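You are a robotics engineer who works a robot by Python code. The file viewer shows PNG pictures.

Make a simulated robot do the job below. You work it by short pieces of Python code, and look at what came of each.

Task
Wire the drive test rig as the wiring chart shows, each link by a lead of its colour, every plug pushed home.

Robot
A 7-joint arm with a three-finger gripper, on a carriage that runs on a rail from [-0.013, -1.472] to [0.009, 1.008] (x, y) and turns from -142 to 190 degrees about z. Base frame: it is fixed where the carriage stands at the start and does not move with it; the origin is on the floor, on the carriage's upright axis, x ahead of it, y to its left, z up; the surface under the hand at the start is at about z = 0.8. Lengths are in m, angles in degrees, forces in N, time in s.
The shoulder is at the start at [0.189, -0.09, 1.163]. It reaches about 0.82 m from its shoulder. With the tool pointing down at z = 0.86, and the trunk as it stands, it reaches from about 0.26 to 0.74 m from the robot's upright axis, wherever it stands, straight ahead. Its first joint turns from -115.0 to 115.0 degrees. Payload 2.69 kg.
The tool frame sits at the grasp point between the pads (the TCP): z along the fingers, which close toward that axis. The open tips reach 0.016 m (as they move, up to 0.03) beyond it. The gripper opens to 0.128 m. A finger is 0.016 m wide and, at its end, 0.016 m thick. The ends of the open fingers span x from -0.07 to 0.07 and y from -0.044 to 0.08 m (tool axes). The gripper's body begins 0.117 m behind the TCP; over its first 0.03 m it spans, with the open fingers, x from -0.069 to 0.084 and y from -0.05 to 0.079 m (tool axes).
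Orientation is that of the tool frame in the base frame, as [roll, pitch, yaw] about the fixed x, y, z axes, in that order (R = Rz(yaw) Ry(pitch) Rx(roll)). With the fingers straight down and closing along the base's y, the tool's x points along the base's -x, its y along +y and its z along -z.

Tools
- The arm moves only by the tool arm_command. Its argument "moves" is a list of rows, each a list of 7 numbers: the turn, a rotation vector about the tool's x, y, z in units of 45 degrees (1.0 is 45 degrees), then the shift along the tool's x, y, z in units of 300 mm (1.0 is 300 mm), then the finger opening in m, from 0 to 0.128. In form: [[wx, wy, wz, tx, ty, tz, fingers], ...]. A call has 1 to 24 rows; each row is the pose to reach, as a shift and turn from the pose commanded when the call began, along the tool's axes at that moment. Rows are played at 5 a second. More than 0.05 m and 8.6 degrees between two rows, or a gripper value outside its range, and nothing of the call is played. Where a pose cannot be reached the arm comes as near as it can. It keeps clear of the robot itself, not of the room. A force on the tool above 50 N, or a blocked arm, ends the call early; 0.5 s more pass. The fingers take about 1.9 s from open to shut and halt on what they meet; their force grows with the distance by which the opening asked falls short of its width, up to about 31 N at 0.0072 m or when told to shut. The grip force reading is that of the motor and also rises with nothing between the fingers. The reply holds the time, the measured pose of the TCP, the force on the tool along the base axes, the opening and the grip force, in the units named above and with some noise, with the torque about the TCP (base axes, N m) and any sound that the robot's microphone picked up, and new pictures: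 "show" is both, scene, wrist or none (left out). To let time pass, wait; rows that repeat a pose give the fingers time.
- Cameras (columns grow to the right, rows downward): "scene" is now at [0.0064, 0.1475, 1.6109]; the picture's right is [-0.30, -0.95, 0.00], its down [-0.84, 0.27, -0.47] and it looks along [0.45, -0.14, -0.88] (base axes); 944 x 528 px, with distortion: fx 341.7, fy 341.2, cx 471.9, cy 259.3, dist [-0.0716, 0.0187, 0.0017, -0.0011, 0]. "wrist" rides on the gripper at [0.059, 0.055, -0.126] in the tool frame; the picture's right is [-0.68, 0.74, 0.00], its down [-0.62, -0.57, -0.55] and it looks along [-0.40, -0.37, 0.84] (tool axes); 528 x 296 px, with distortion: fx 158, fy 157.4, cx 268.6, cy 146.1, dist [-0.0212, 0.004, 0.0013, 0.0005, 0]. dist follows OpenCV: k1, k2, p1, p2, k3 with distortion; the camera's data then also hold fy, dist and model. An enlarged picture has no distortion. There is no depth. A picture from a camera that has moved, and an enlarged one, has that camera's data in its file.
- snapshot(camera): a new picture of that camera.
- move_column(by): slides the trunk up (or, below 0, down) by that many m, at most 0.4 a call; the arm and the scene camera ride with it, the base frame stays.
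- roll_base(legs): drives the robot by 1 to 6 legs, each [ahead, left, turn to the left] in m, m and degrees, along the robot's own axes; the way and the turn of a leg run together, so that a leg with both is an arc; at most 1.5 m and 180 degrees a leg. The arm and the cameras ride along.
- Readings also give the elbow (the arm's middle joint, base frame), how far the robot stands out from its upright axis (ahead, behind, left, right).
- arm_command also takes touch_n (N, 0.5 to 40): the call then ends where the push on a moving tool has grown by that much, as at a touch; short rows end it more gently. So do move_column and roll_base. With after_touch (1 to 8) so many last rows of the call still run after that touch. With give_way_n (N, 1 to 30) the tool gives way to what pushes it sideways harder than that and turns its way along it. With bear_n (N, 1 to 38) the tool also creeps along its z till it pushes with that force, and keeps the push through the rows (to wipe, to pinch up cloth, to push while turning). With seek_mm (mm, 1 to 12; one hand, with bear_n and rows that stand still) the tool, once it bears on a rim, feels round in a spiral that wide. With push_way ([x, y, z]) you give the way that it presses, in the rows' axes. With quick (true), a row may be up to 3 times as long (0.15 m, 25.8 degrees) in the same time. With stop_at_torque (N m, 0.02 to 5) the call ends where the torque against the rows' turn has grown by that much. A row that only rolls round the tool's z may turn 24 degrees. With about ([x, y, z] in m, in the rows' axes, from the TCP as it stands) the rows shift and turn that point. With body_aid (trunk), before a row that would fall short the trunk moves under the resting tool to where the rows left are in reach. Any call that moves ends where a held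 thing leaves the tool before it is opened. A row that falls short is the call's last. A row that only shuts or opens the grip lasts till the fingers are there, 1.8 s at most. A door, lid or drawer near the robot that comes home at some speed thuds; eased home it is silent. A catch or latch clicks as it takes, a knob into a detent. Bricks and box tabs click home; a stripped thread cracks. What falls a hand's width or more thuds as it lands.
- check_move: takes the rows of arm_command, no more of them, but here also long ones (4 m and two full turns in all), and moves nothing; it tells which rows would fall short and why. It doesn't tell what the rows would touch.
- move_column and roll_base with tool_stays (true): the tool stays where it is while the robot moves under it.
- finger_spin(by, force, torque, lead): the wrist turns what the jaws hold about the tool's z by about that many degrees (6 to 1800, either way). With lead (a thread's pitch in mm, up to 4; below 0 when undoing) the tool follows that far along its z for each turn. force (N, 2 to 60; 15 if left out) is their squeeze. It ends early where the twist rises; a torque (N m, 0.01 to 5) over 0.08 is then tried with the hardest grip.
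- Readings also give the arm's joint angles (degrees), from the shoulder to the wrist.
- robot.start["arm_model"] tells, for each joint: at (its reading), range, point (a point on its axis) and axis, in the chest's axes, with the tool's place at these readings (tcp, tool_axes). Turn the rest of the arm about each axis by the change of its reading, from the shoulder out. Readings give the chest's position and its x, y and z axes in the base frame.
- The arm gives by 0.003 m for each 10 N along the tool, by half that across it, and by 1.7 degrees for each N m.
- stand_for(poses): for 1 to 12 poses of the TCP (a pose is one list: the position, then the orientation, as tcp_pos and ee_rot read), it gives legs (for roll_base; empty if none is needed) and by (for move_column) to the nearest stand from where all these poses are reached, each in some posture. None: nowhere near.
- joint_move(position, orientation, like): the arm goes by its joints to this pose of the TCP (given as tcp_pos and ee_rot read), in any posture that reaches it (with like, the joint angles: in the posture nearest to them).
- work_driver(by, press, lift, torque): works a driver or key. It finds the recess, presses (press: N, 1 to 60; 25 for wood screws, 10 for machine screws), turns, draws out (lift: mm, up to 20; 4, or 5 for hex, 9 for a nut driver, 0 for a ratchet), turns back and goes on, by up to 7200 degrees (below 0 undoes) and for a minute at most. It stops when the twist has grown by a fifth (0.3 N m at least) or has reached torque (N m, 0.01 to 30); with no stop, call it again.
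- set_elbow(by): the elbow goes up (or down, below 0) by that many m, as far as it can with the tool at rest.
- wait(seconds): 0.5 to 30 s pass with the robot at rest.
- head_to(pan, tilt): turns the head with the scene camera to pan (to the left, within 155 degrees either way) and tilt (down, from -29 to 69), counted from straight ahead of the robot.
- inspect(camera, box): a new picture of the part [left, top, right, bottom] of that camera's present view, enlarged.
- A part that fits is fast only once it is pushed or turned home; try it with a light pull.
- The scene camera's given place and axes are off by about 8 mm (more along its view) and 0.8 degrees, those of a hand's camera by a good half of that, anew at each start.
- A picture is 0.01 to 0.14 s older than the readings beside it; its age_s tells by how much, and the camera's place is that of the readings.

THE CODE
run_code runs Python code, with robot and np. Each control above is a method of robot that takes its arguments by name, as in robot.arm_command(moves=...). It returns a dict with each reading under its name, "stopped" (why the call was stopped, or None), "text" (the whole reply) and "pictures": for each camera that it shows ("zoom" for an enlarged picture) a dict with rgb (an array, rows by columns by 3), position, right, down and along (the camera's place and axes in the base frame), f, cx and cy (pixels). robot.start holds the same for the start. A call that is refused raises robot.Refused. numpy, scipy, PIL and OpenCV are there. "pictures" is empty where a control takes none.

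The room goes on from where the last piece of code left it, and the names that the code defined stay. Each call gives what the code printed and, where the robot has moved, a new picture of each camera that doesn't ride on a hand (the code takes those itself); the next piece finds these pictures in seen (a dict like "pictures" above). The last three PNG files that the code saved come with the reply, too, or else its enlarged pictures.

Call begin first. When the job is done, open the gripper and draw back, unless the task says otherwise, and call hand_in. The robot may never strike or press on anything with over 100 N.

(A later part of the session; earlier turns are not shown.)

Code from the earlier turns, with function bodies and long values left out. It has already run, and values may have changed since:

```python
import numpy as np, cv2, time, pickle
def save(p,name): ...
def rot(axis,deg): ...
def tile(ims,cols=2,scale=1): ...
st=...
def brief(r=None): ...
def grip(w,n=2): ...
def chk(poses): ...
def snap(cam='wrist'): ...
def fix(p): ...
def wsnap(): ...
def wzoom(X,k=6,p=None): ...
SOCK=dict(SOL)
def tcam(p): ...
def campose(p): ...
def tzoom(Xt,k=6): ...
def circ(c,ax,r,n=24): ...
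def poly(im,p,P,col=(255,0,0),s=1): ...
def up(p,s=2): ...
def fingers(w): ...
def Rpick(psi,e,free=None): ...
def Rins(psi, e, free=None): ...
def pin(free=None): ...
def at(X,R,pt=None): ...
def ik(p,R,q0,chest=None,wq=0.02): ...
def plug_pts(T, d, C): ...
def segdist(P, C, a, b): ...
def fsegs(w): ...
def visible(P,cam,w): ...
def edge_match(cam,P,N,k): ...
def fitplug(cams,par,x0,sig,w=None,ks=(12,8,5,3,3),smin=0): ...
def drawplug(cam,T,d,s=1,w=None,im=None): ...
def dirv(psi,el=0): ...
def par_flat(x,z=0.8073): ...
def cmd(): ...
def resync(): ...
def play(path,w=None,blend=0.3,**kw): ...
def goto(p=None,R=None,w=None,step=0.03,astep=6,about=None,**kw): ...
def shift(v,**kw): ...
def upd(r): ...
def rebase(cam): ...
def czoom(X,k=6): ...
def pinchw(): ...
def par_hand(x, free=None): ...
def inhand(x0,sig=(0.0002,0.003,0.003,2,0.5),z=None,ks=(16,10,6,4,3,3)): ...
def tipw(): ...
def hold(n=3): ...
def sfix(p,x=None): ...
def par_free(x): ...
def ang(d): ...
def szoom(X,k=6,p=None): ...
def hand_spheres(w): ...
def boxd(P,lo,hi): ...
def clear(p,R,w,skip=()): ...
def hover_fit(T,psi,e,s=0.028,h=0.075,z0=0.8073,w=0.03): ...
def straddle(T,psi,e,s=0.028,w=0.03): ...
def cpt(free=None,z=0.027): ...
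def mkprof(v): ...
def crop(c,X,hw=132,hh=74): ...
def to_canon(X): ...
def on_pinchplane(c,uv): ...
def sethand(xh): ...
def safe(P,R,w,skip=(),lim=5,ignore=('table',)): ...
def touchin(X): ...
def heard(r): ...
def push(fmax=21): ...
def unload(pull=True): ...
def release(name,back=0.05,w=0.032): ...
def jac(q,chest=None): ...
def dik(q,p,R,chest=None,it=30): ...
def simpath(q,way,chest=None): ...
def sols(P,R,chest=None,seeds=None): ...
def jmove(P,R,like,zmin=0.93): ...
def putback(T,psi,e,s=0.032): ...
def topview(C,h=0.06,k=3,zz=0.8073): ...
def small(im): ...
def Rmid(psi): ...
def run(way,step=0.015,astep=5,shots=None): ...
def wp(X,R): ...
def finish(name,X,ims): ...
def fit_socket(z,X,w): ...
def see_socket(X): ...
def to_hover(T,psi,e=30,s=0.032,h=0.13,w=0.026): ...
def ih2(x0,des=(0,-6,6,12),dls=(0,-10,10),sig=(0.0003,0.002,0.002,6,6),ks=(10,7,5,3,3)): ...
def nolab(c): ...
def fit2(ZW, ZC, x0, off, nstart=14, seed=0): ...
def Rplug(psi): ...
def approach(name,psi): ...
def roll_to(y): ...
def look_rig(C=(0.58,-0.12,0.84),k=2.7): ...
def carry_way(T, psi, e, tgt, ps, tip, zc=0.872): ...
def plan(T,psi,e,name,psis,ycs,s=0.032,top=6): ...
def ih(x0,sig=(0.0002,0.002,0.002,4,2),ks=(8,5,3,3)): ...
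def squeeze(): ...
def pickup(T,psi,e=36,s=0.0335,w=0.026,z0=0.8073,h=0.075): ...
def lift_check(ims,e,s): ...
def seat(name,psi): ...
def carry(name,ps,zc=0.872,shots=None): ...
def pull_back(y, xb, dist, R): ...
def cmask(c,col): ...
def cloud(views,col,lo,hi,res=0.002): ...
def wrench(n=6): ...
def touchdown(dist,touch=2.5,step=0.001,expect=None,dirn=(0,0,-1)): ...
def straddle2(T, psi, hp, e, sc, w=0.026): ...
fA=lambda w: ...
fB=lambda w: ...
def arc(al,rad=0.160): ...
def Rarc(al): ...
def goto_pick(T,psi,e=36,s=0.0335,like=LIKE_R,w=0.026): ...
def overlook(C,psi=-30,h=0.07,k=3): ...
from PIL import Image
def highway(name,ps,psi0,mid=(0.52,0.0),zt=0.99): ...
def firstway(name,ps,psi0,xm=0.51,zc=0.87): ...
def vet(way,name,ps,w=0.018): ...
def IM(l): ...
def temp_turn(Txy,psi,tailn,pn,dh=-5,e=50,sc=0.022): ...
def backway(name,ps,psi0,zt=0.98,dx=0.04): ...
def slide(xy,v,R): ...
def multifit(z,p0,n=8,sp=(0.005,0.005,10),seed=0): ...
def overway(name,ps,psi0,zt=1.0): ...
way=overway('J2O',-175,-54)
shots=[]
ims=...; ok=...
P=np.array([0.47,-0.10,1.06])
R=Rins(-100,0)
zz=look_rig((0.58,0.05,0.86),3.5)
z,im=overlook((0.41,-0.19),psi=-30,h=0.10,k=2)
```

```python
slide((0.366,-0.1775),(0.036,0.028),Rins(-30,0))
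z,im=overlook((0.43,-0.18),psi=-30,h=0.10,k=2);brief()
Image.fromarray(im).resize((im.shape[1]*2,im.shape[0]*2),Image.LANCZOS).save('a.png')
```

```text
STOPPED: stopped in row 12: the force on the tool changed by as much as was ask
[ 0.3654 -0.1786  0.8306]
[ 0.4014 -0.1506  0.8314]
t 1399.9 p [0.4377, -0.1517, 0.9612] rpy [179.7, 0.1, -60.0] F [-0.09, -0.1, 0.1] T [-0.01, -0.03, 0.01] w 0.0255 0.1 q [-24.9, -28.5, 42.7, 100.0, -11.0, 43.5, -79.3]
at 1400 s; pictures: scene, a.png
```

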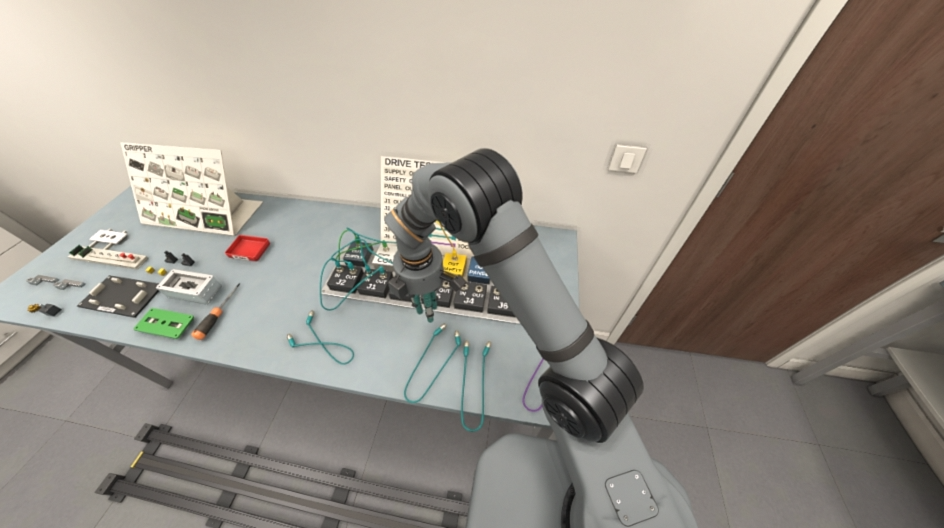

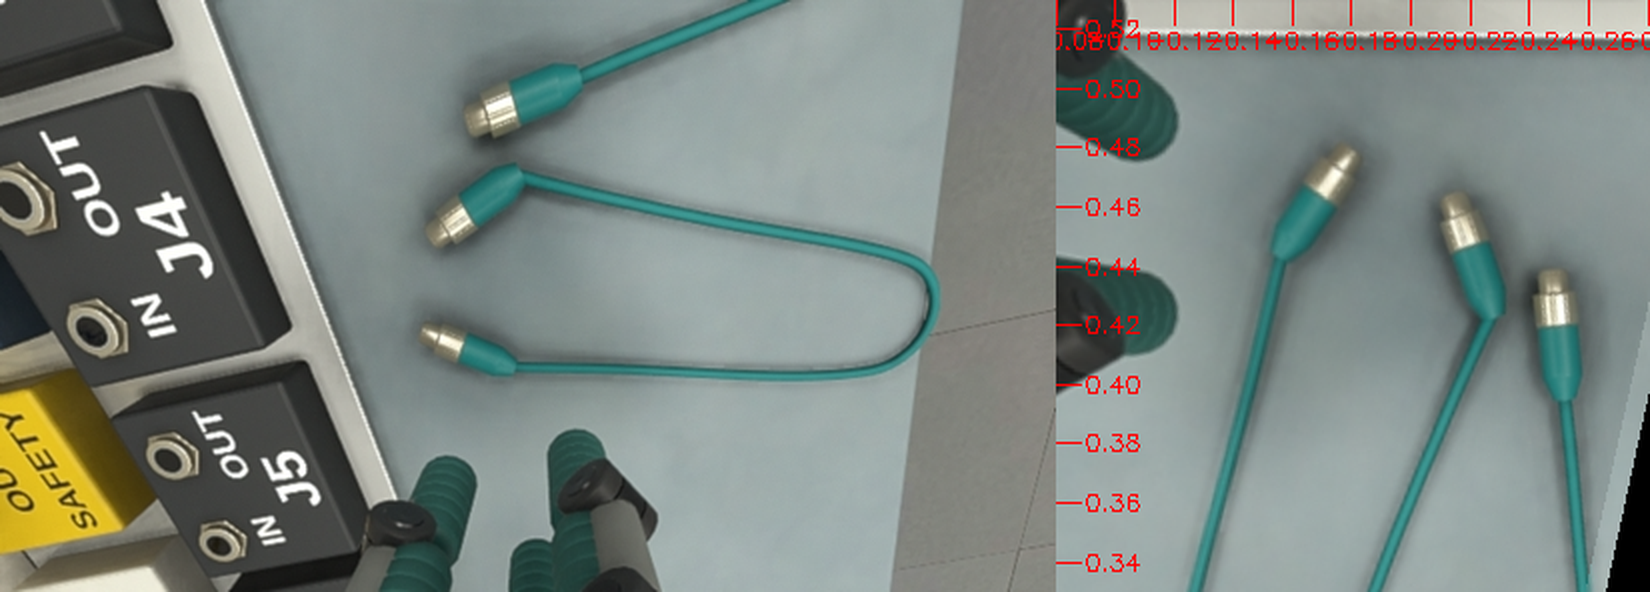

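```python
x=multifit(z,[0.481,-0.180,-32],n=5,sp=(0.002,0.002,4))
shift([0,0,0.06])
T,d=par_flat(x);R=Rpick(x[2],36);P=at(T-0.0335*d,R)
Q,err,m=simpath(np.array(st.r['joint angles']),[(st.cp,st.cR),(P+[0,0,0.17],R),(P,R)]);print(np.round(Q[-1]),err,m.min(),np.abs(Q[:,5]).min())
assert to_hover(T,x[2],e=36,s=0.0335,h=0.17)
xh,ims=pickup(T,x[2])
brief();shots=[]
if xh is not None and st.margin>0.004:
    way=firstway('J4I',-78,x[2],xm=0.49)
    if vet(way,'J4I',-78): ok=run(way,shots=shots);brief()
save(tile(IM(ims+shots),3,1.1),'a.png')
```

```text
multifit (array([  0.4799,  -0.1799, -34.686 ]), 91, 0.8131868131868132)
[-49. -28.  86.  76. -80.  73.  -9.] 8.826364870073053e-05 44.017782953052915 52.945621258172636
t 1402.9 p [0.4434, -0.1531, 0.9965] rpy [-145.4, -44.4, -79.3] F [-0.7, -0.2, 0.0] T [0.01, 0.01, 0.02] w 0.0255 0.1 q [-45.5, -33.0, 55.8, 96.1, -77.1, 80.2, -20.9]
fit [  0.4817  -0.1773 -34.4808] 91 0.9120879120879121
STOPPED: stopped in row 19: the force on the tool changed by as much as was ask
pinch rel [ 0.0003 -0.0004  0.0049] [0.2, 0.1, 0.7]
STOPPED: stopped in row 6: the force on the tool changed by as much as was aske
w 0.0182 31.1 touch z 0.8109 [0.48, -0.74, 5.81] [0.65, 0.59, 3.96]
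inhand [-0.     -0.004   0.033  37.7932  0.9771] 49 0.84 tip [0.0006 0.0085 0.0505] contact s 0.0278 margin 0.0067 | 2nd [37.1457  0.4111] 0.85
t 1417.6 p [0.4444, -0.1514, 0.854] rpy [-145.8, -44.6, -79.0] F [-0.12, -0.45, -0.34] T [0.0, 0.01, -0.01] w 0.0182 31.3 q [-47.2, -30.5, 81.4, 79.5, -78.6, 73.9, -11.1]
-78 [   1.  -18.   71.   75.   41.   56. -114.] 0.0002 40 31 [{}, {}, {}, {}] {'front': (2, 0)} every row is in reach
t 1427.1 p [0.5975, -0.2337, 0.9195] rpy [157.9, 31.6, -114.8] F [-0.32, 0.02, -0.14] T [0.0, 0.0, 0.01] w 0.0182 30.5 q [2.5, -20.9, 65.5, 77.8, 39.2, 57.1, -111.2]
at 1427 s; pictures: scene, a.png
```

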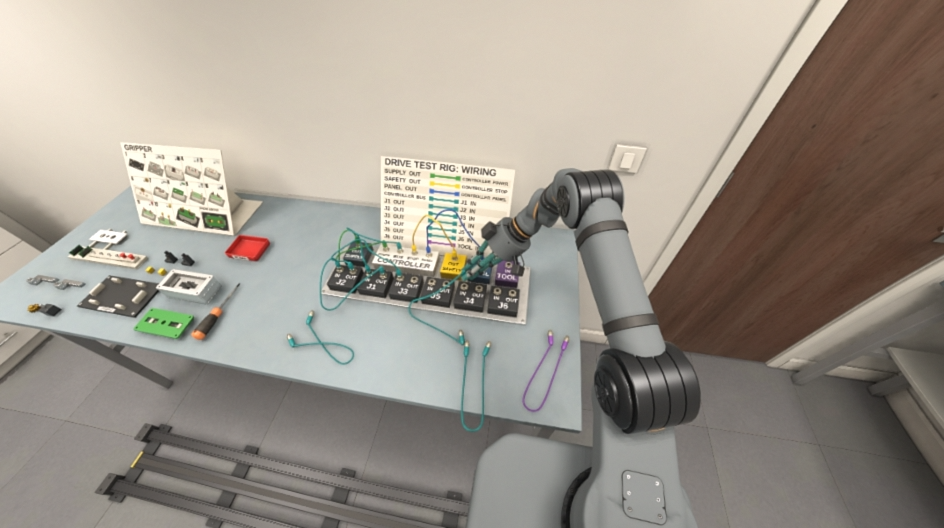

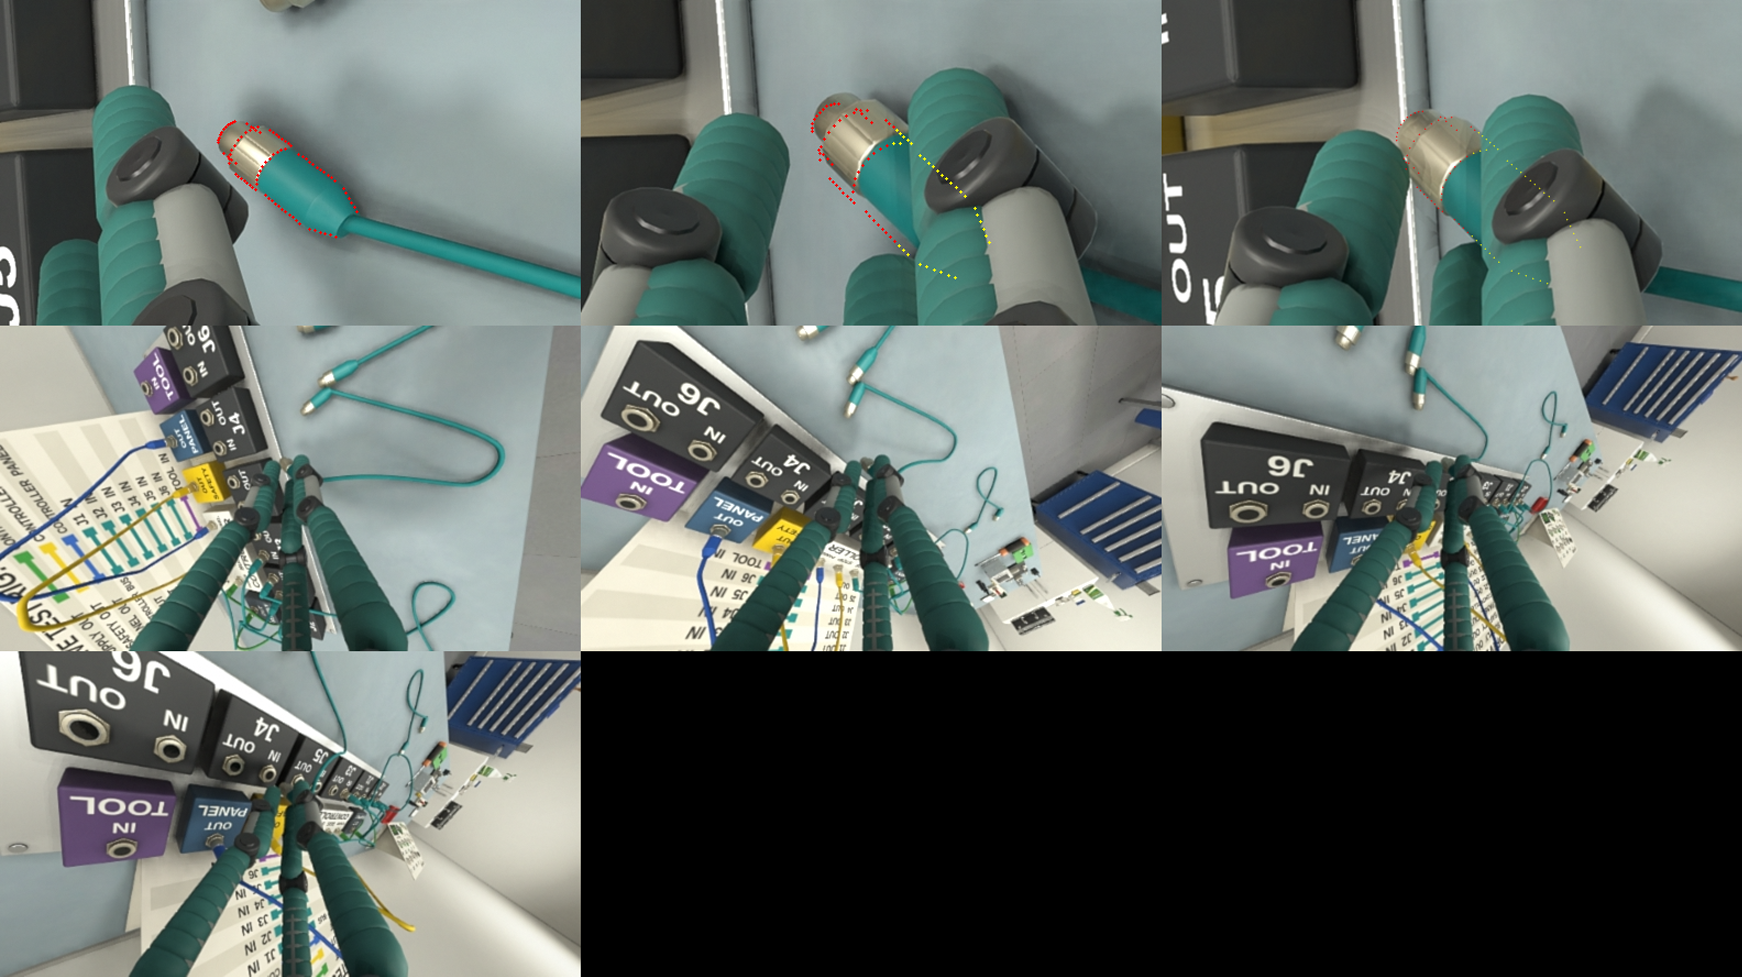

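```python
ok,ims=seat('J4I',-78);print(ok);brief()
if ok:
    shift([-0.04,-0.03,0.04]);shift([-0.06,-0.03,0.03]);upd(robot.wait(seconds=2))
ims.append(snap());save(tile(IM(ims),2,1.3),'a.png')
zz=look_rig((0.50,-0.18,0.84),3.8);Image.fromarray(zz['rgb']).save('b.png')
```

```text
inhand [-0.0001 -0.0041  0.0327 38.6039  0.691 ] 48 0.9 tip [0.0003 0.0086 0.0502] contact s 0.0276 margin 0.0062 | 2nd [38.4303  0.234 ] 0.91
hole [ 0.5931 -0.2108  0.848 ] rim (np.int64(59), array([ 0.5929, -0.2109,  0.848 ]), np.int64(74))
STOPPED: stopped in row 10: the force on the tool changed by as much as was ask
touch tip [ 0.5933 -0.2106  0.8445] [1.0, 1.2, 0.5]
SOUND heard: snap
push True -3.5/2.0 -3.6/3.8 -2.1/5.3 -2.5/7.4 -3.8/7.6 -3.8/8.2 -4.2/9.5 -4.5/11.4 -7.4/9.1 -8.2/9.0 -9.4/10.3 -9.5/11.4 [-1.07 -0.53 11.4 ]
unload -9.4/9.8 -9.6/6.4 -9.5/2.3 -9.5/0.1 -9.5/-2.7
True
t 1446.6 p [0.6038, -0.2655, 0.923] rpy [157.7, 31.7, -114.9] F [0.0, 0.0, -0.2] T [-0.01, 0.02, 0.01] w 0.0312 0.0 q [4.9, -19.9, 65.1, 77.3, 36.2, 59.8, -112.9]
at 1452 s; pictures: scene, a.png, b.png
```

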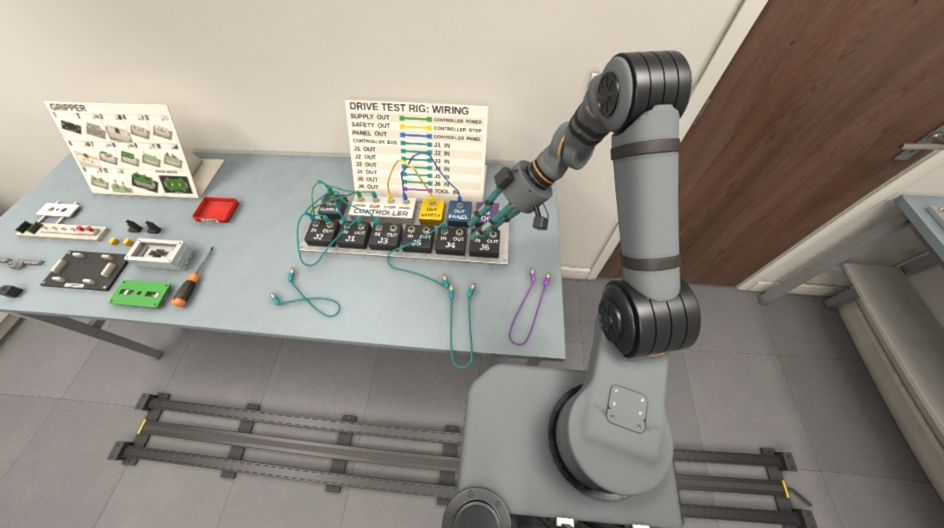

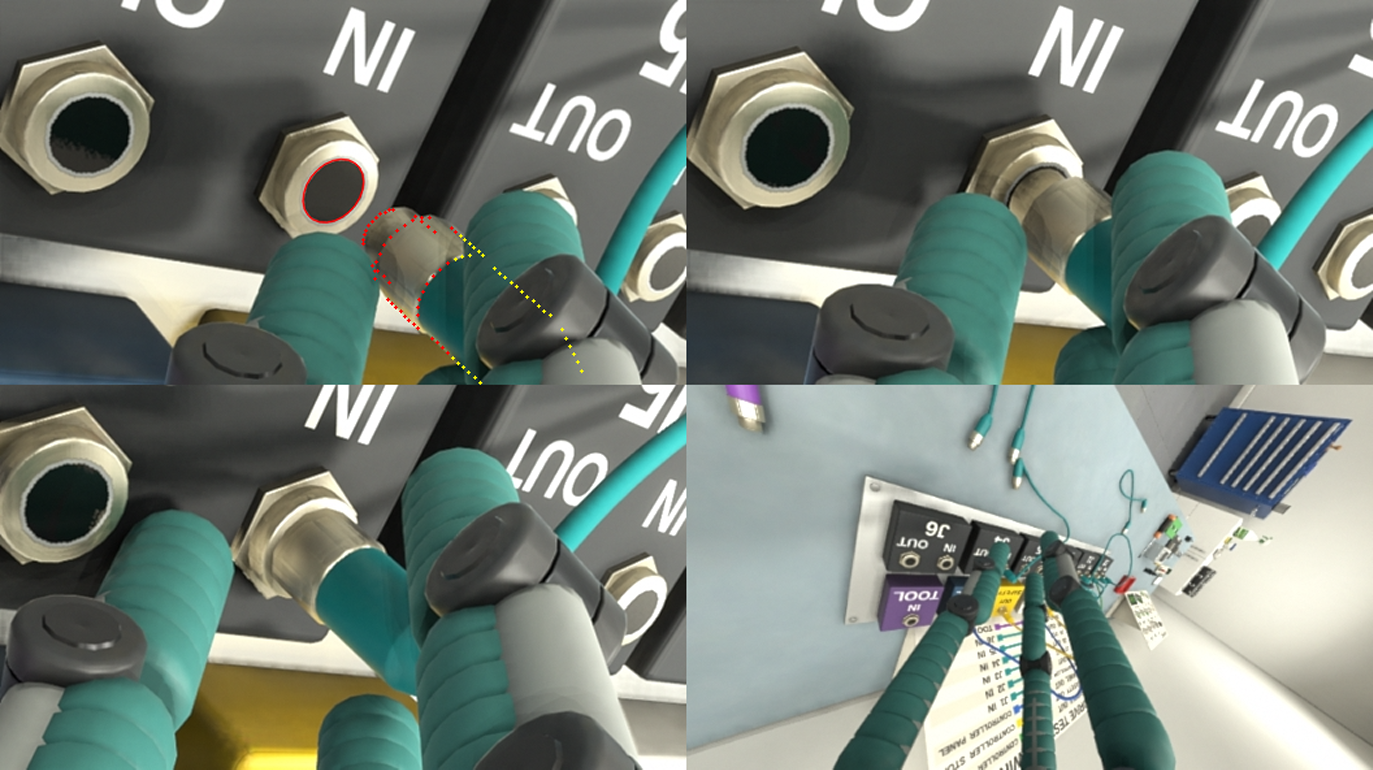

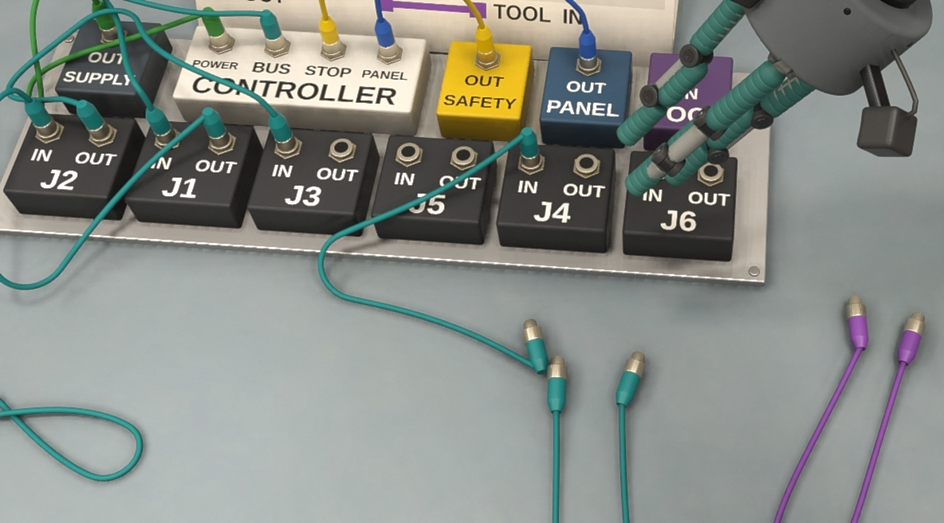

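```python
z,im=overlook((0.45,-0.225),psi=-30,h=0.06,k=3.5);brief()
x=multifit(z,[0.47,-0.225,17],n=10,sp=(0.004,0.004,6))
x6=multifit(z,[0.441,-0.25,5],n=6,sp=(0.003,0.003,5))
im[:,:528]=drawplug(z,*par_flat(x),w=0.026)
Image.fromarray(im).resize((im.shape[1]*2,im.shape[0]*2),Image.LANCZOS).save('a.png')
for ps in (-120,-135,-150,-165,-180): print(ps,clear(*wp(SOCK['J3O']-[0,0,0.012],Rplug(ps)),0.03))
res=plan((0.497,-0.247),-48,38,'J3O',[-150,-165,-180],[-0.60,-0.52,-0.45],s=0.0335,top=8)
```

```text
t 1455.6 p [0.4569, -0.1979, 0.9636] rpy [-179.8, 0.1, -59.9] F [-0.06, -0.13, -0.09] T [0.0, 0.02, -0.01] w 0.0257 0.1 q [-17.5, -32.1, 40.6, 104.5, -10.4, 40.4, -82.3]
multifit (array([ 0.4691, -0.2228, 19.3925]), 91, 0.945054945054945)
multifit (array([ 0.4398, -0.2476,  4.6126]), 91, 1.0)
-120 {'front': (2, 0)}
-135 {'front': (2, 0)}
-150 {'front': (2, 0), 'J3I': (17, 0)}
-165 {'front': (2, 0), 'J3I': (12, 0)}
-180 {'front': (2, 0), 'J3I': (9, 0)}
(33, -0.6, -150, array([-39., -35.,  83.,  53., -73.,  97., -36.]), array([  4., -71.,  87.,  35., -51.,  38.,  86.]))
(28, -0.6, -165, array([-39., -35.,  83.,  53., -73.,  97., -36.]), array([ -9., -61.,  89.,  30., -58.,  52.,  97.]))
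(27, -0.52, -180, array([-21., -55.,  75.,  74., -69.,  85., -21.]), array([  1., -71.,  87.,  36., -63.,  61., 110.]))
(23, -0.6, -180, array([-39., -35.,  83.,  53., -73.,  97., -36.]), array([-29., -39.,  91.,  25., -61.,  65., 102.]))
(19, -0.52, -165, array([-21., -55.,  75.,  74., -69.,  85., -21.]), array([ 18., -86.,  86.,  38., -60.,  48., 102.]))
(16, -0.52, -180, array([ -6., -72.,  82.,  56., -70.,  97., -33.]), array([  5., -75.,  95.,  18., -61.,  70.,  99.]))
(12, -0.52, -165, array([ -6., -72.,  82.,  56., -70.,  97., -33.]), array([ 21., -89.,  94.,  18., -55.,  57.,  88.]))
(12, -0.52, -150, array([-21., -55.,  75.,  74., -69.,  85., -21.]), array([-14., -44.,  65.,  94.,  57., -24.,   9.]))
at 1456 s; pictures: scene, a.png
```

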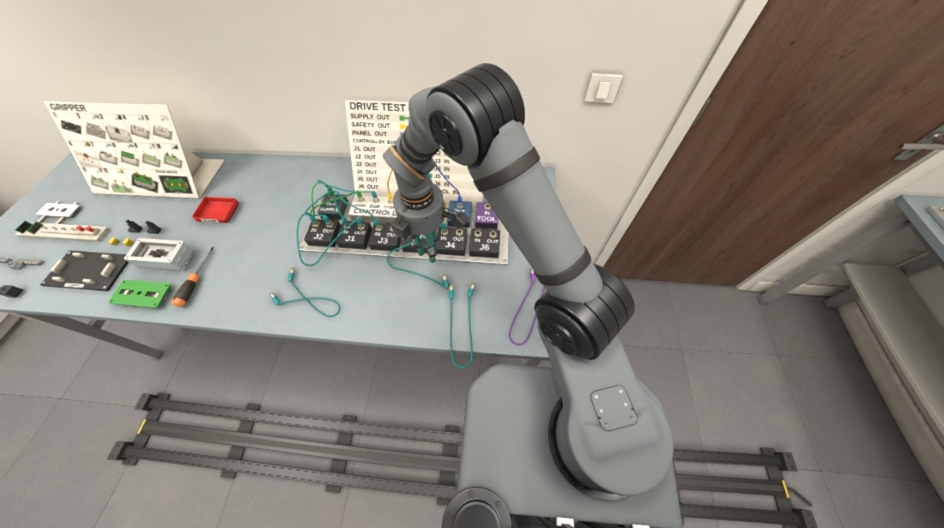

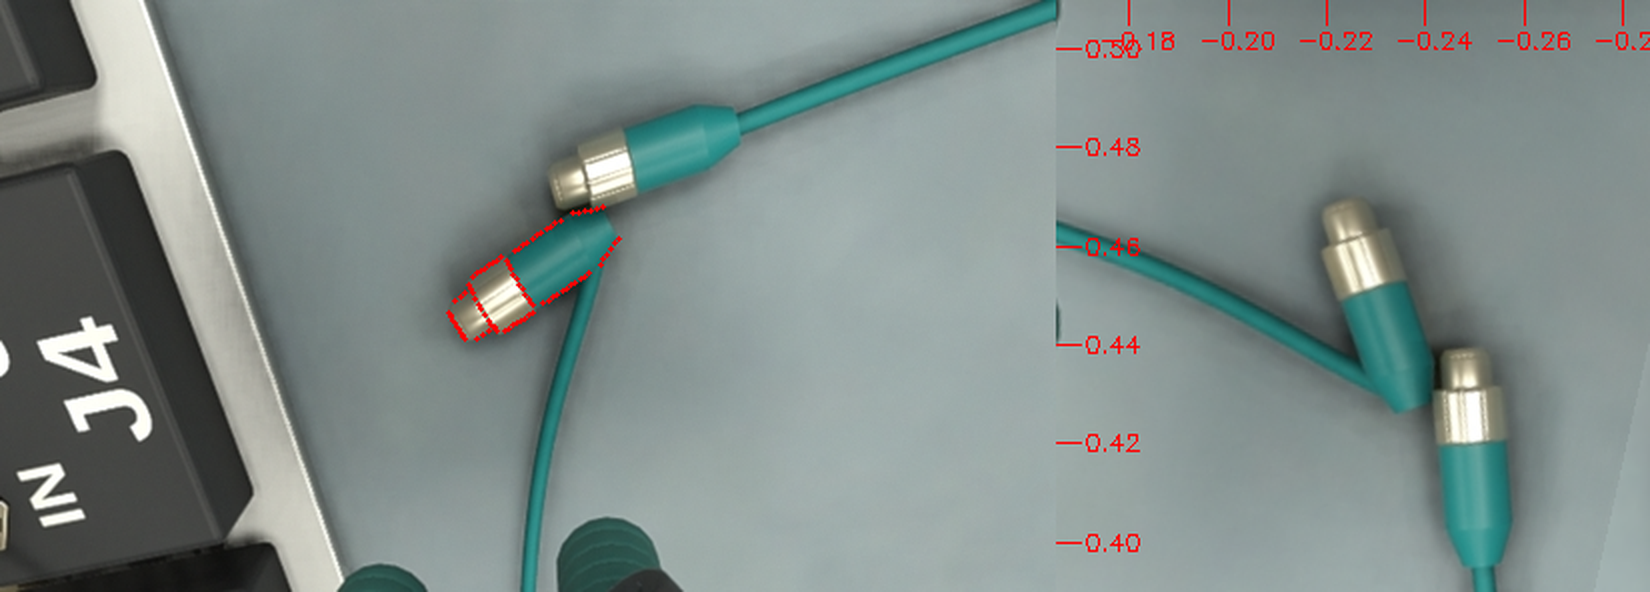

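```python
shift([0,0,0.04]);roll_to(-0.58)
assert to_hover(x[:2],0,e=55,s=0.015,h=0.14)
xx,ims=temp_turn(x[:2],x[2],(0.028,0.018),-32,dh=-20,e=55,sc=0.015)
brief()
if xx is not None:
    z=czoom(par_flat(xx)[0]-0.015*par_flat(xx)[1],6);xx=multifit(z,[xx[0],xx[1],-51],n=10,sp=(0.003,0.003,4));ims.append(drawplug(z,*par_flat(xx),w=0.026))
ims.append(snap())
save(tile(IM(ims),3,1.1),'a.png')
```

```text
[-0.0053, -0.5779, -1.4]
t 1459.5 p [0.4485, -0.2221, 0.9714] rpy [-160.8, -29.8, -35.0] F [0.0, -0.1, -0.6] T [0.03, 0.01, -0.02] w 0.0257 0.2 q [-16.0, -61.1, 42.1, 118.1, -85.7, 40.7, -15.7]
fit [ 0.4705 -0.2197 -2.4605] 38 0.5263157894736842
poor fit
t 1460.9 p [0.4481, -0.221, 0.9046] rpy [-160.9, -29.7, -35.2] F [-0.11, 0.47, 0.11] T [-0.01, 0.03, 0.0] w 0.0257 0.1 q [-11.6, -66.4, 55.0, 111.8, -93.7, 39.7, -3.8]
at 1461 s; pictures: scene, a.png
```

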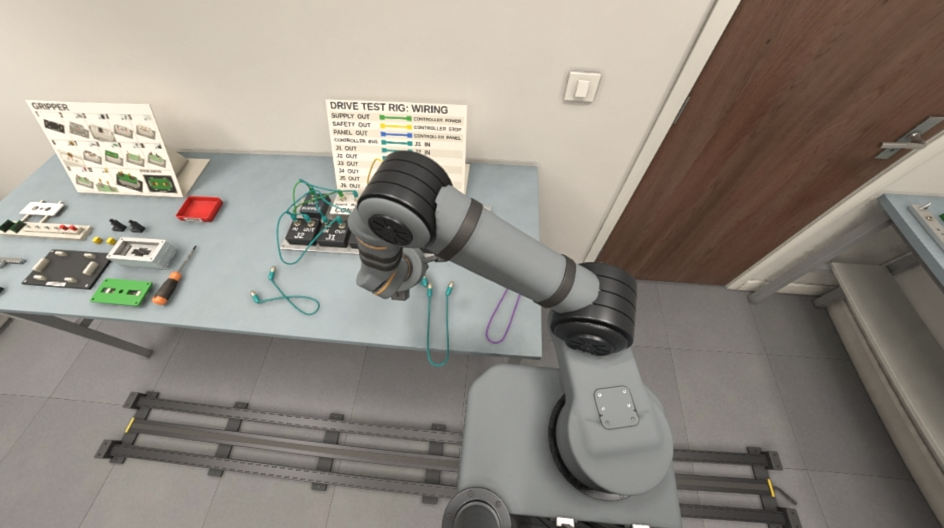

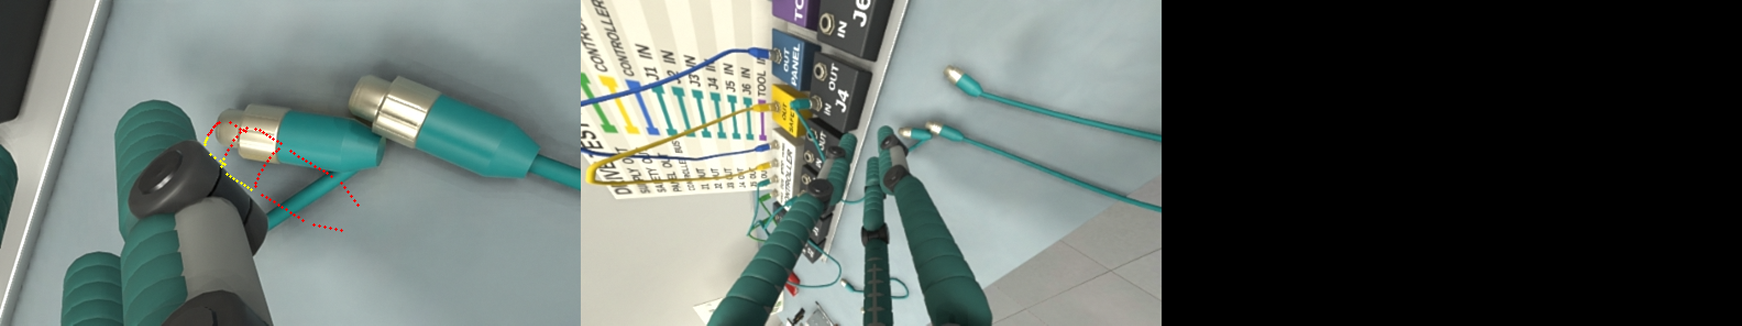

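```python
def temp_turn(Txy,psi,tailn,pn,dh=-5,e=50,sc=0.022):
    # pn: wanted azimuth of the plug after the turn (it lines up with the hand)
    T=np.array([Txy[0],Txy[1],0.8073]);R=Rpick(psi+dh,e)
    goto(at(T-sc*dirv(psi)+[0,0,0.075],R),R,w=0.026,about=pin());hold(2)
    z=czoom(T-0.022*dirv(psi),5);x=multifit(z,[T[0],T[1],psi],n=6,sp=(0.002,0.002,4));x,n,q=fitplug([z],par_flat,x,[.002,.002,4],0.026)
    ims=[drawplug(z,*par_flat(x),w=0.026)]
    if not(q>0.7 and n>35 and np.linalg.norm(x[:2]-T[:2])<0.012): print('poor fit');return None,ims
    T,d=par_flat(x);psi=x[2];hp=psi+dh;R=Rpick(hp,e)
    bad=safe(at(T-(sc+0.005)*d+[0,0,0.0045],R),R,0.026,ignore=('table',),lim=2)
    if bad: print('no room',bad);return None,ims
    ims.append(straddle2(T,psi,hp,e,sc))
    if abs(pinchw()[2]-0.812)>0.003: print('wrong height');return None,ims
    r=squeeze()
    if not 0.015<r['gripper_width']<0.021: print('wrong width');return None,ims+[snap()]
    P0=st.cp.copy();R0=st.cR.copy()
    tail=T-0.045*d;T1=T-sc*d+sc*dirv(hp)
    Tn=np.r_[tail[:2]+np.array(tailn),0.8073]+0.045*dirv(pn)
    dR=rot([0,0,1],pn-hp);Pn=Tn+dR@(P0-T1)+[0,0,0.006];Rn=dR@R0
    c=chk([(Pn,Rn)])['text'];bad=safe(Pn,Rn,0.026,ignore=('table',),lim=2)
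    if bad or 'every row' not in c: print(bad,c[:300]);return None,ims
    shift([0,0,0.006],step=0.002,blend=0);ims.append(czoom(T-0.015*d,6))
    if st.r['gripper_width']<0.015: print('lost');return None,ims
    goto(Pn,Rn,about=pin(),step=0.005,astep=4);hold(2)
    shift([0,0,-0.008],step=0.001,touch_n=2.5,blend=0);shift([0,0,0.001],blend=0);grip(0.024);hold(4)
    z=czoom(Tn-0.015*dirv(pn),6);x=multifit(z,[Tn[0],Tn[1],pn],n=10,sp=(0.003,0.003,4))
    ims.append(drawplug(z,*par_flat(x),w=0.024));return x,ims
xx,ims=temp_turn(x[:2],x[2],(0.028,0.018),-52,dh=-20,e=55,sc=0.015)
brief();ims.append(snap())
save(tile(IM(ims),3,1.1),'a.png')
```

```text
multifit (array([ 0.4695, -0.2226, 19.3998]), 78, 0.8717948717948718)
STOPPED: stopped in row 14: the force on the tool changed by as much as was ask
pinch rel [-0.0012  0.0022  0.0073]
STOPPED: stopped in row 10: the force on the tool changed by as much as was ask
w 0.0192 31.4 touch z 0.8116 [1.28, -0.1, 2.1] [-0.05, -0.12, 1.5]
STOPPED: stopped in row 9: the force on the tool changed by as much as was aske
multifit (array([  0.4845,  -0.2514, -40.5664]), 38, 0.868421052631579)
t 1483.0 p [0.4663, -0.2331, 0.8352] rpy [-160.6, -29.8, -87.2] F [0.29, 0.05, 0.1] T [-0.02, 0.0, 0.02] w 0.0234 0.0 q [-34.9, -31.3, 76.3, 75.4, -56.5, 62.3, -18.6]
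at 1483 s; pictures: scene, a.png
```

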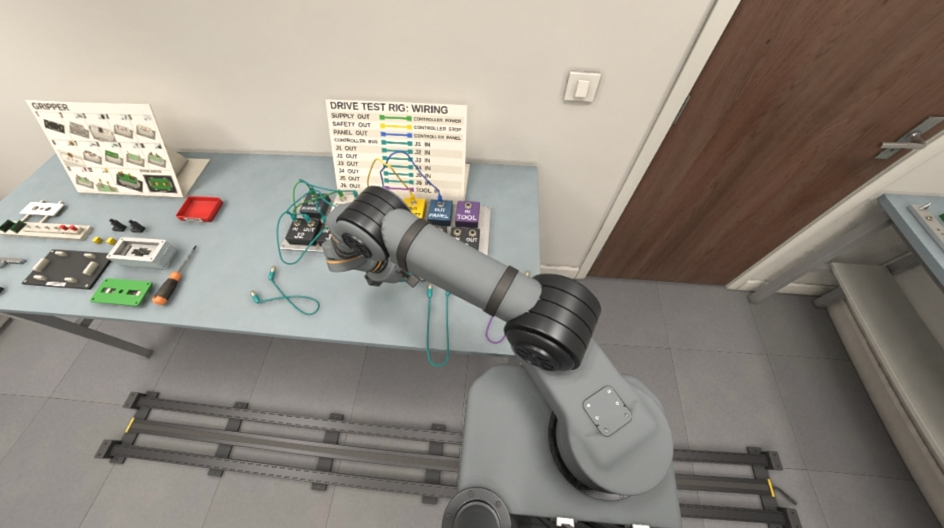

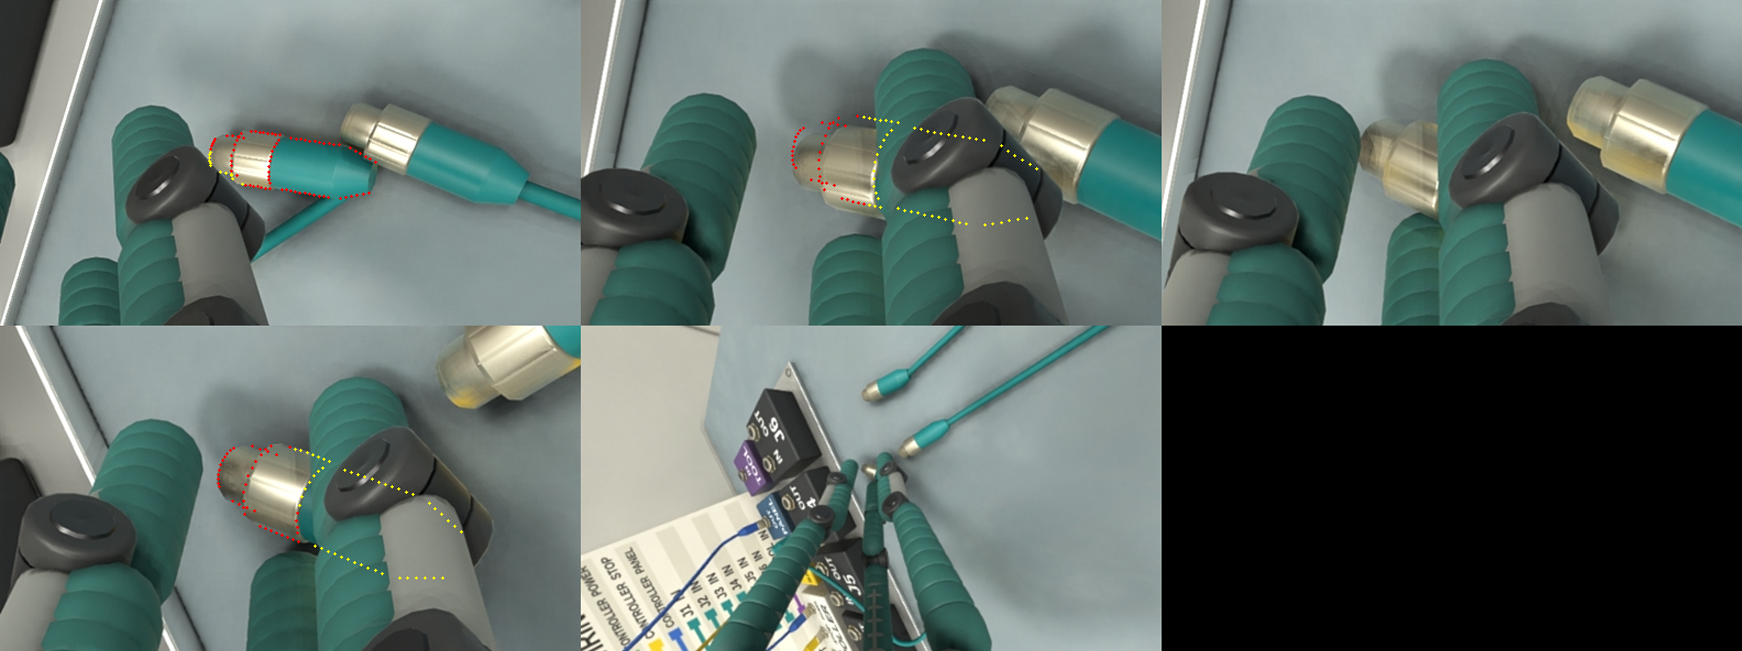

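```python
def regrip(x,e=38,s=0.0335,w=0.024):
    T,d=par_flat(x);R=Rpick(x[2],e);P=at(T-s*d+[0,0,0.0065],R)
    bad=safe(P,R,w,ignore=('table',),lim=3);c=chk([(P,R)])['text']
    if bad or 'every row' not in c: print(bad,c[:200]);return None,[]
    shift([0,0,0.002],blend=0);r=goto(P,R,w=w,about=pin(),step=0.003,astep=3,touch_n=4);hold(2)
    z=czoom(T-0.015*d,6);x2=multifit(z,x,n=8,sp=(0.002,0.002,4));T2,d2=par_flat(x2)
    s2=(T2-pinchw())@d2;lat=np.cross(d2,pinchw()-T2)[2];print('s',s2,'lat',lat,'dpsi',x2[2]-x[2])
    return x2,[drawplug(z,T2,d2,w=w)]
x2,ims=regrip(xx);brief();save(tile(IM(ims+[snap()]),2,1.5),'a.png')
```

```text
multifit (array([  0.4828,  -0.2516, -37.0484]), 44, 0.9090909090909091)
s 0.03233618104165925 lat 0.0027559906106214907 dpsi 3.5180581743436363
t 1485.9 p [0.4489, -0.2231, 0.837] rpy [-147.2, -42.8, -84.1] F [-0.01, 0.08, -0.27] T [0.03, -0.02, 0.02] w 0.0234 0.0 q [-42.5, -33.5, 84.8, 71.8, -73.4, 75.9, -14.4]
at 1486 s; pictures: scene, a.png
```

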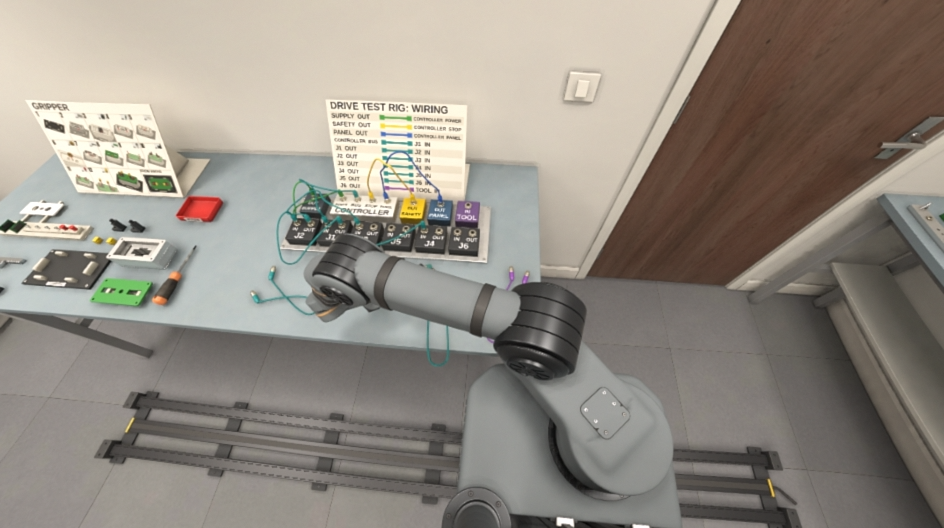

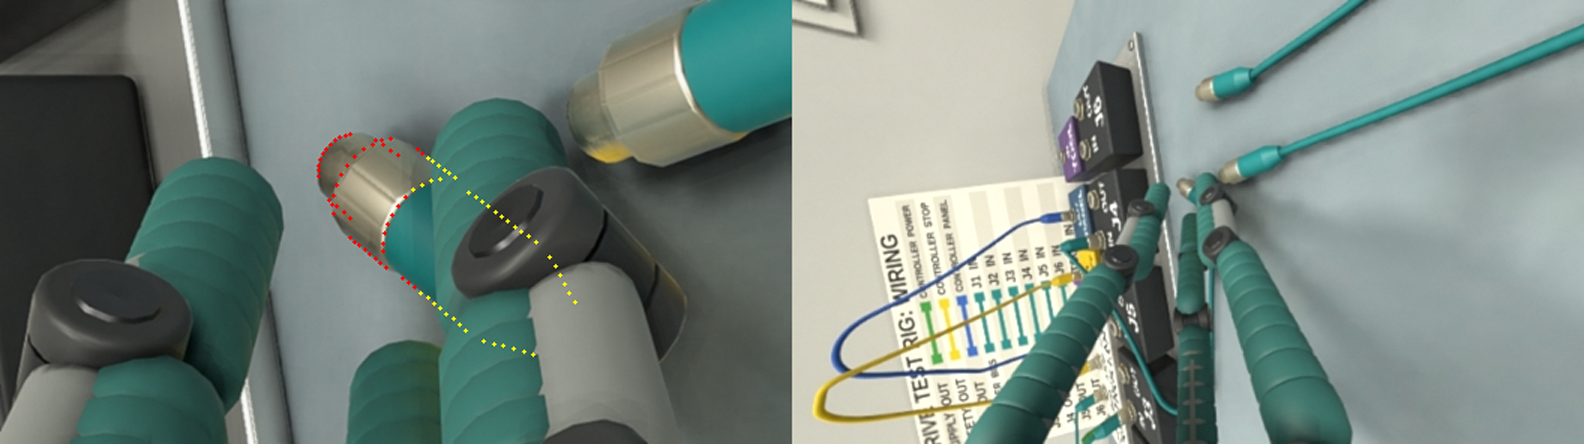

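```python
T2,d2=par_flat(x2);R=Rpick(-38.5,38);goto(at(pinchw()-0.0013*d2,R),R,about=pin(),blend=0)
xh,ims=lift_check([],38,0.0335);brief()
save(tile(IM(ims+[snap()]),2,1.5),'a.png')
if xh is not None:
    for ps in (-150,-160,-170,-180): print(vet(overway('J3O',ps,-38),'J3O',ps))
```

```text
STOPPED: stopped in row 11: the force on the tool changed by as much as was ask
w 0.0181 31.0 touch z 0.8123 [0.13, -0.13, 5.27] [0.31, -0.08, 2.94]
inhand [-0.0013 -0.0023  0.0347 38.8391  1.3681] 52 0.88 tip [-0.0005  0.0114  0.0505] contact s 0.0319 margin 0.0080 | 2nd [39.0709  0.48  ] 0.87
t 1493.9 p [0.4477, -0.2223, 0.8551] rpy [-147.7, -43.0, -81.6] F [-0.22, 0.02, -0.22] T [-0.01, 0.01, -0.01] w 0.0181 30.6 q [-40.8, -36.4, 80.5, 77.4, -74.0, 74.6, -13.6]
-150 [-98.  63.  76.  62. -27.   4.  59.] 0.0001 14 4 [{}, {}, {}, {}, {}, {}] {'front': (3, 0), 'J3I': (15, 0)} every row is in reach
True
-160 [-102.   63.   80.   54.  -52.   15.   88.] 0.0001 10 11 [{}, {}, {}, {}, {}, {}] {'front': (3, 0), 'J3I': (12, 0)} every row is in reach
True
-170 [-96.  53.  80.  53. -64.  26. 106.] 0.0002 16 12 [{}, {}, {}, {}, {}, {}] {'front': (3, 0), 'J3I': (10, 0)} every row is in reach
True
-180 [-86.  37.  80.  52. -68.  37. 115.] 0.0002 26 13 [{}, {}, {}, {}, {}, {}] {'front': (3, 0), 'J3I': (9, 0)} every row is in reach
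True
at 1494 s; pictures: scene, a.png
```

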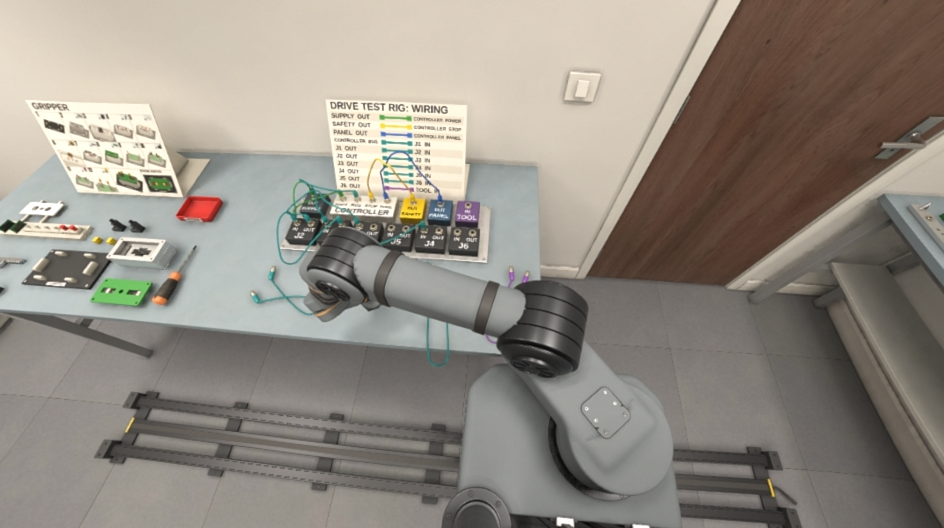

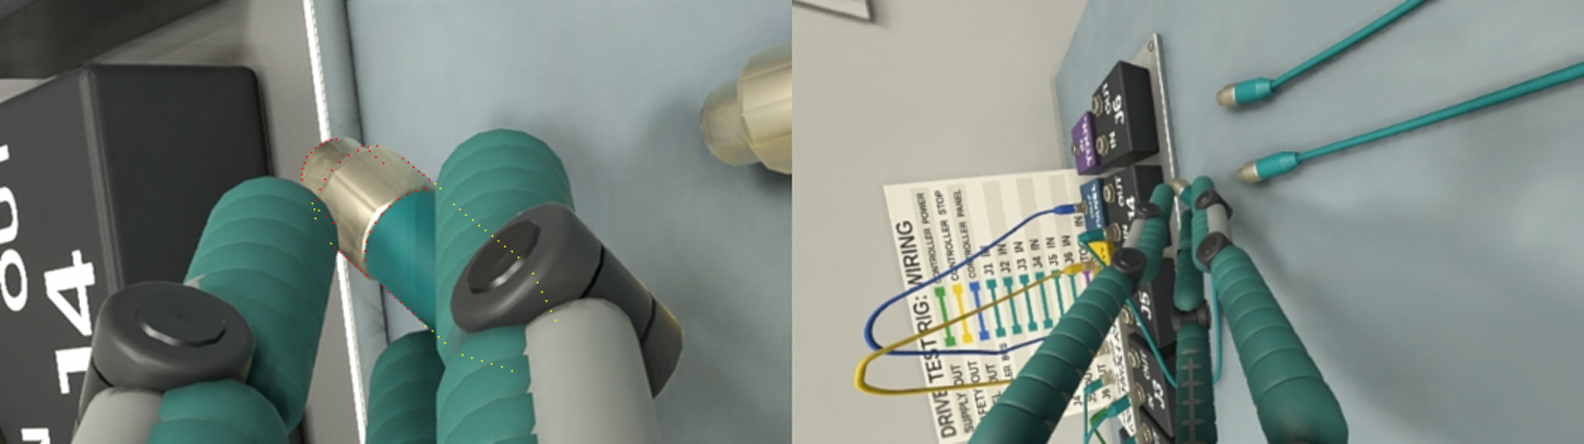

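```python
def behindway(name,ps,psi0):
    S=SOCK[name];T=tipw()
    return [wp([T[0],T[1],0.89],Rpick(psi0,65)),wp([T[0]+0.03,T[1]+0.1*(S[1]-T[1]),0.99],Rins(psi0+0.35*(ps-psi0),15)),wp([0.60,0.5*(T[1]+S[1]),1.07],Rins(psi0+0.75*(ps-psi0),st.e*0.8)),wp([0.675,S[1],1.05],Rplug(ps)),wp([0.66,S[1],0.97],Rplug(ps)),wp([0.625,S[1],0.91],Rplug(ps)),wp(S+[0,0,0.027],Rplug(ps))]
way=behindway('J3O',-178,-38);shots=[]
if vet(way,'J3O',-178):
    ok=run(way[:5],shots=shots);brief();print(ok)
    xq,im=ih([0,-0.0035,0.0345,39,0]);shots.append(small(im))
save(tile(IM(shots),3,1.15),'a.png')
```

```text
-178 [-74.  22.  76.  64. -78.  34. 129.] 0.0001 37 30 [{}, {}, {}, {}, {}, {}, {}] {'front': (3, 0), 'J3I': (9, 0)} every row is in reach
t 1507.8 p [0.6373, -0.0628, 1.0171] rpy [156.6, 32.1, 144.6] F [-0.02, -0.13, -0.24] T [-0.02, 0.0, 0.01] w 0.0181 30.8 q [-59.3, 8.7, 63.6, 54.9, -56.0, 47.3, 94.1]
True
inhand [-0.     -0.0041  0.037  39.3707 -0.542 ] 57 0.89 tip [-0.0004  0.0117  0.0532] contact s 0.0321 margin 0.0102 | 2nd [39.6318 -0.4197] 0.86
at 1508 s; pictures: scene, a.png
```

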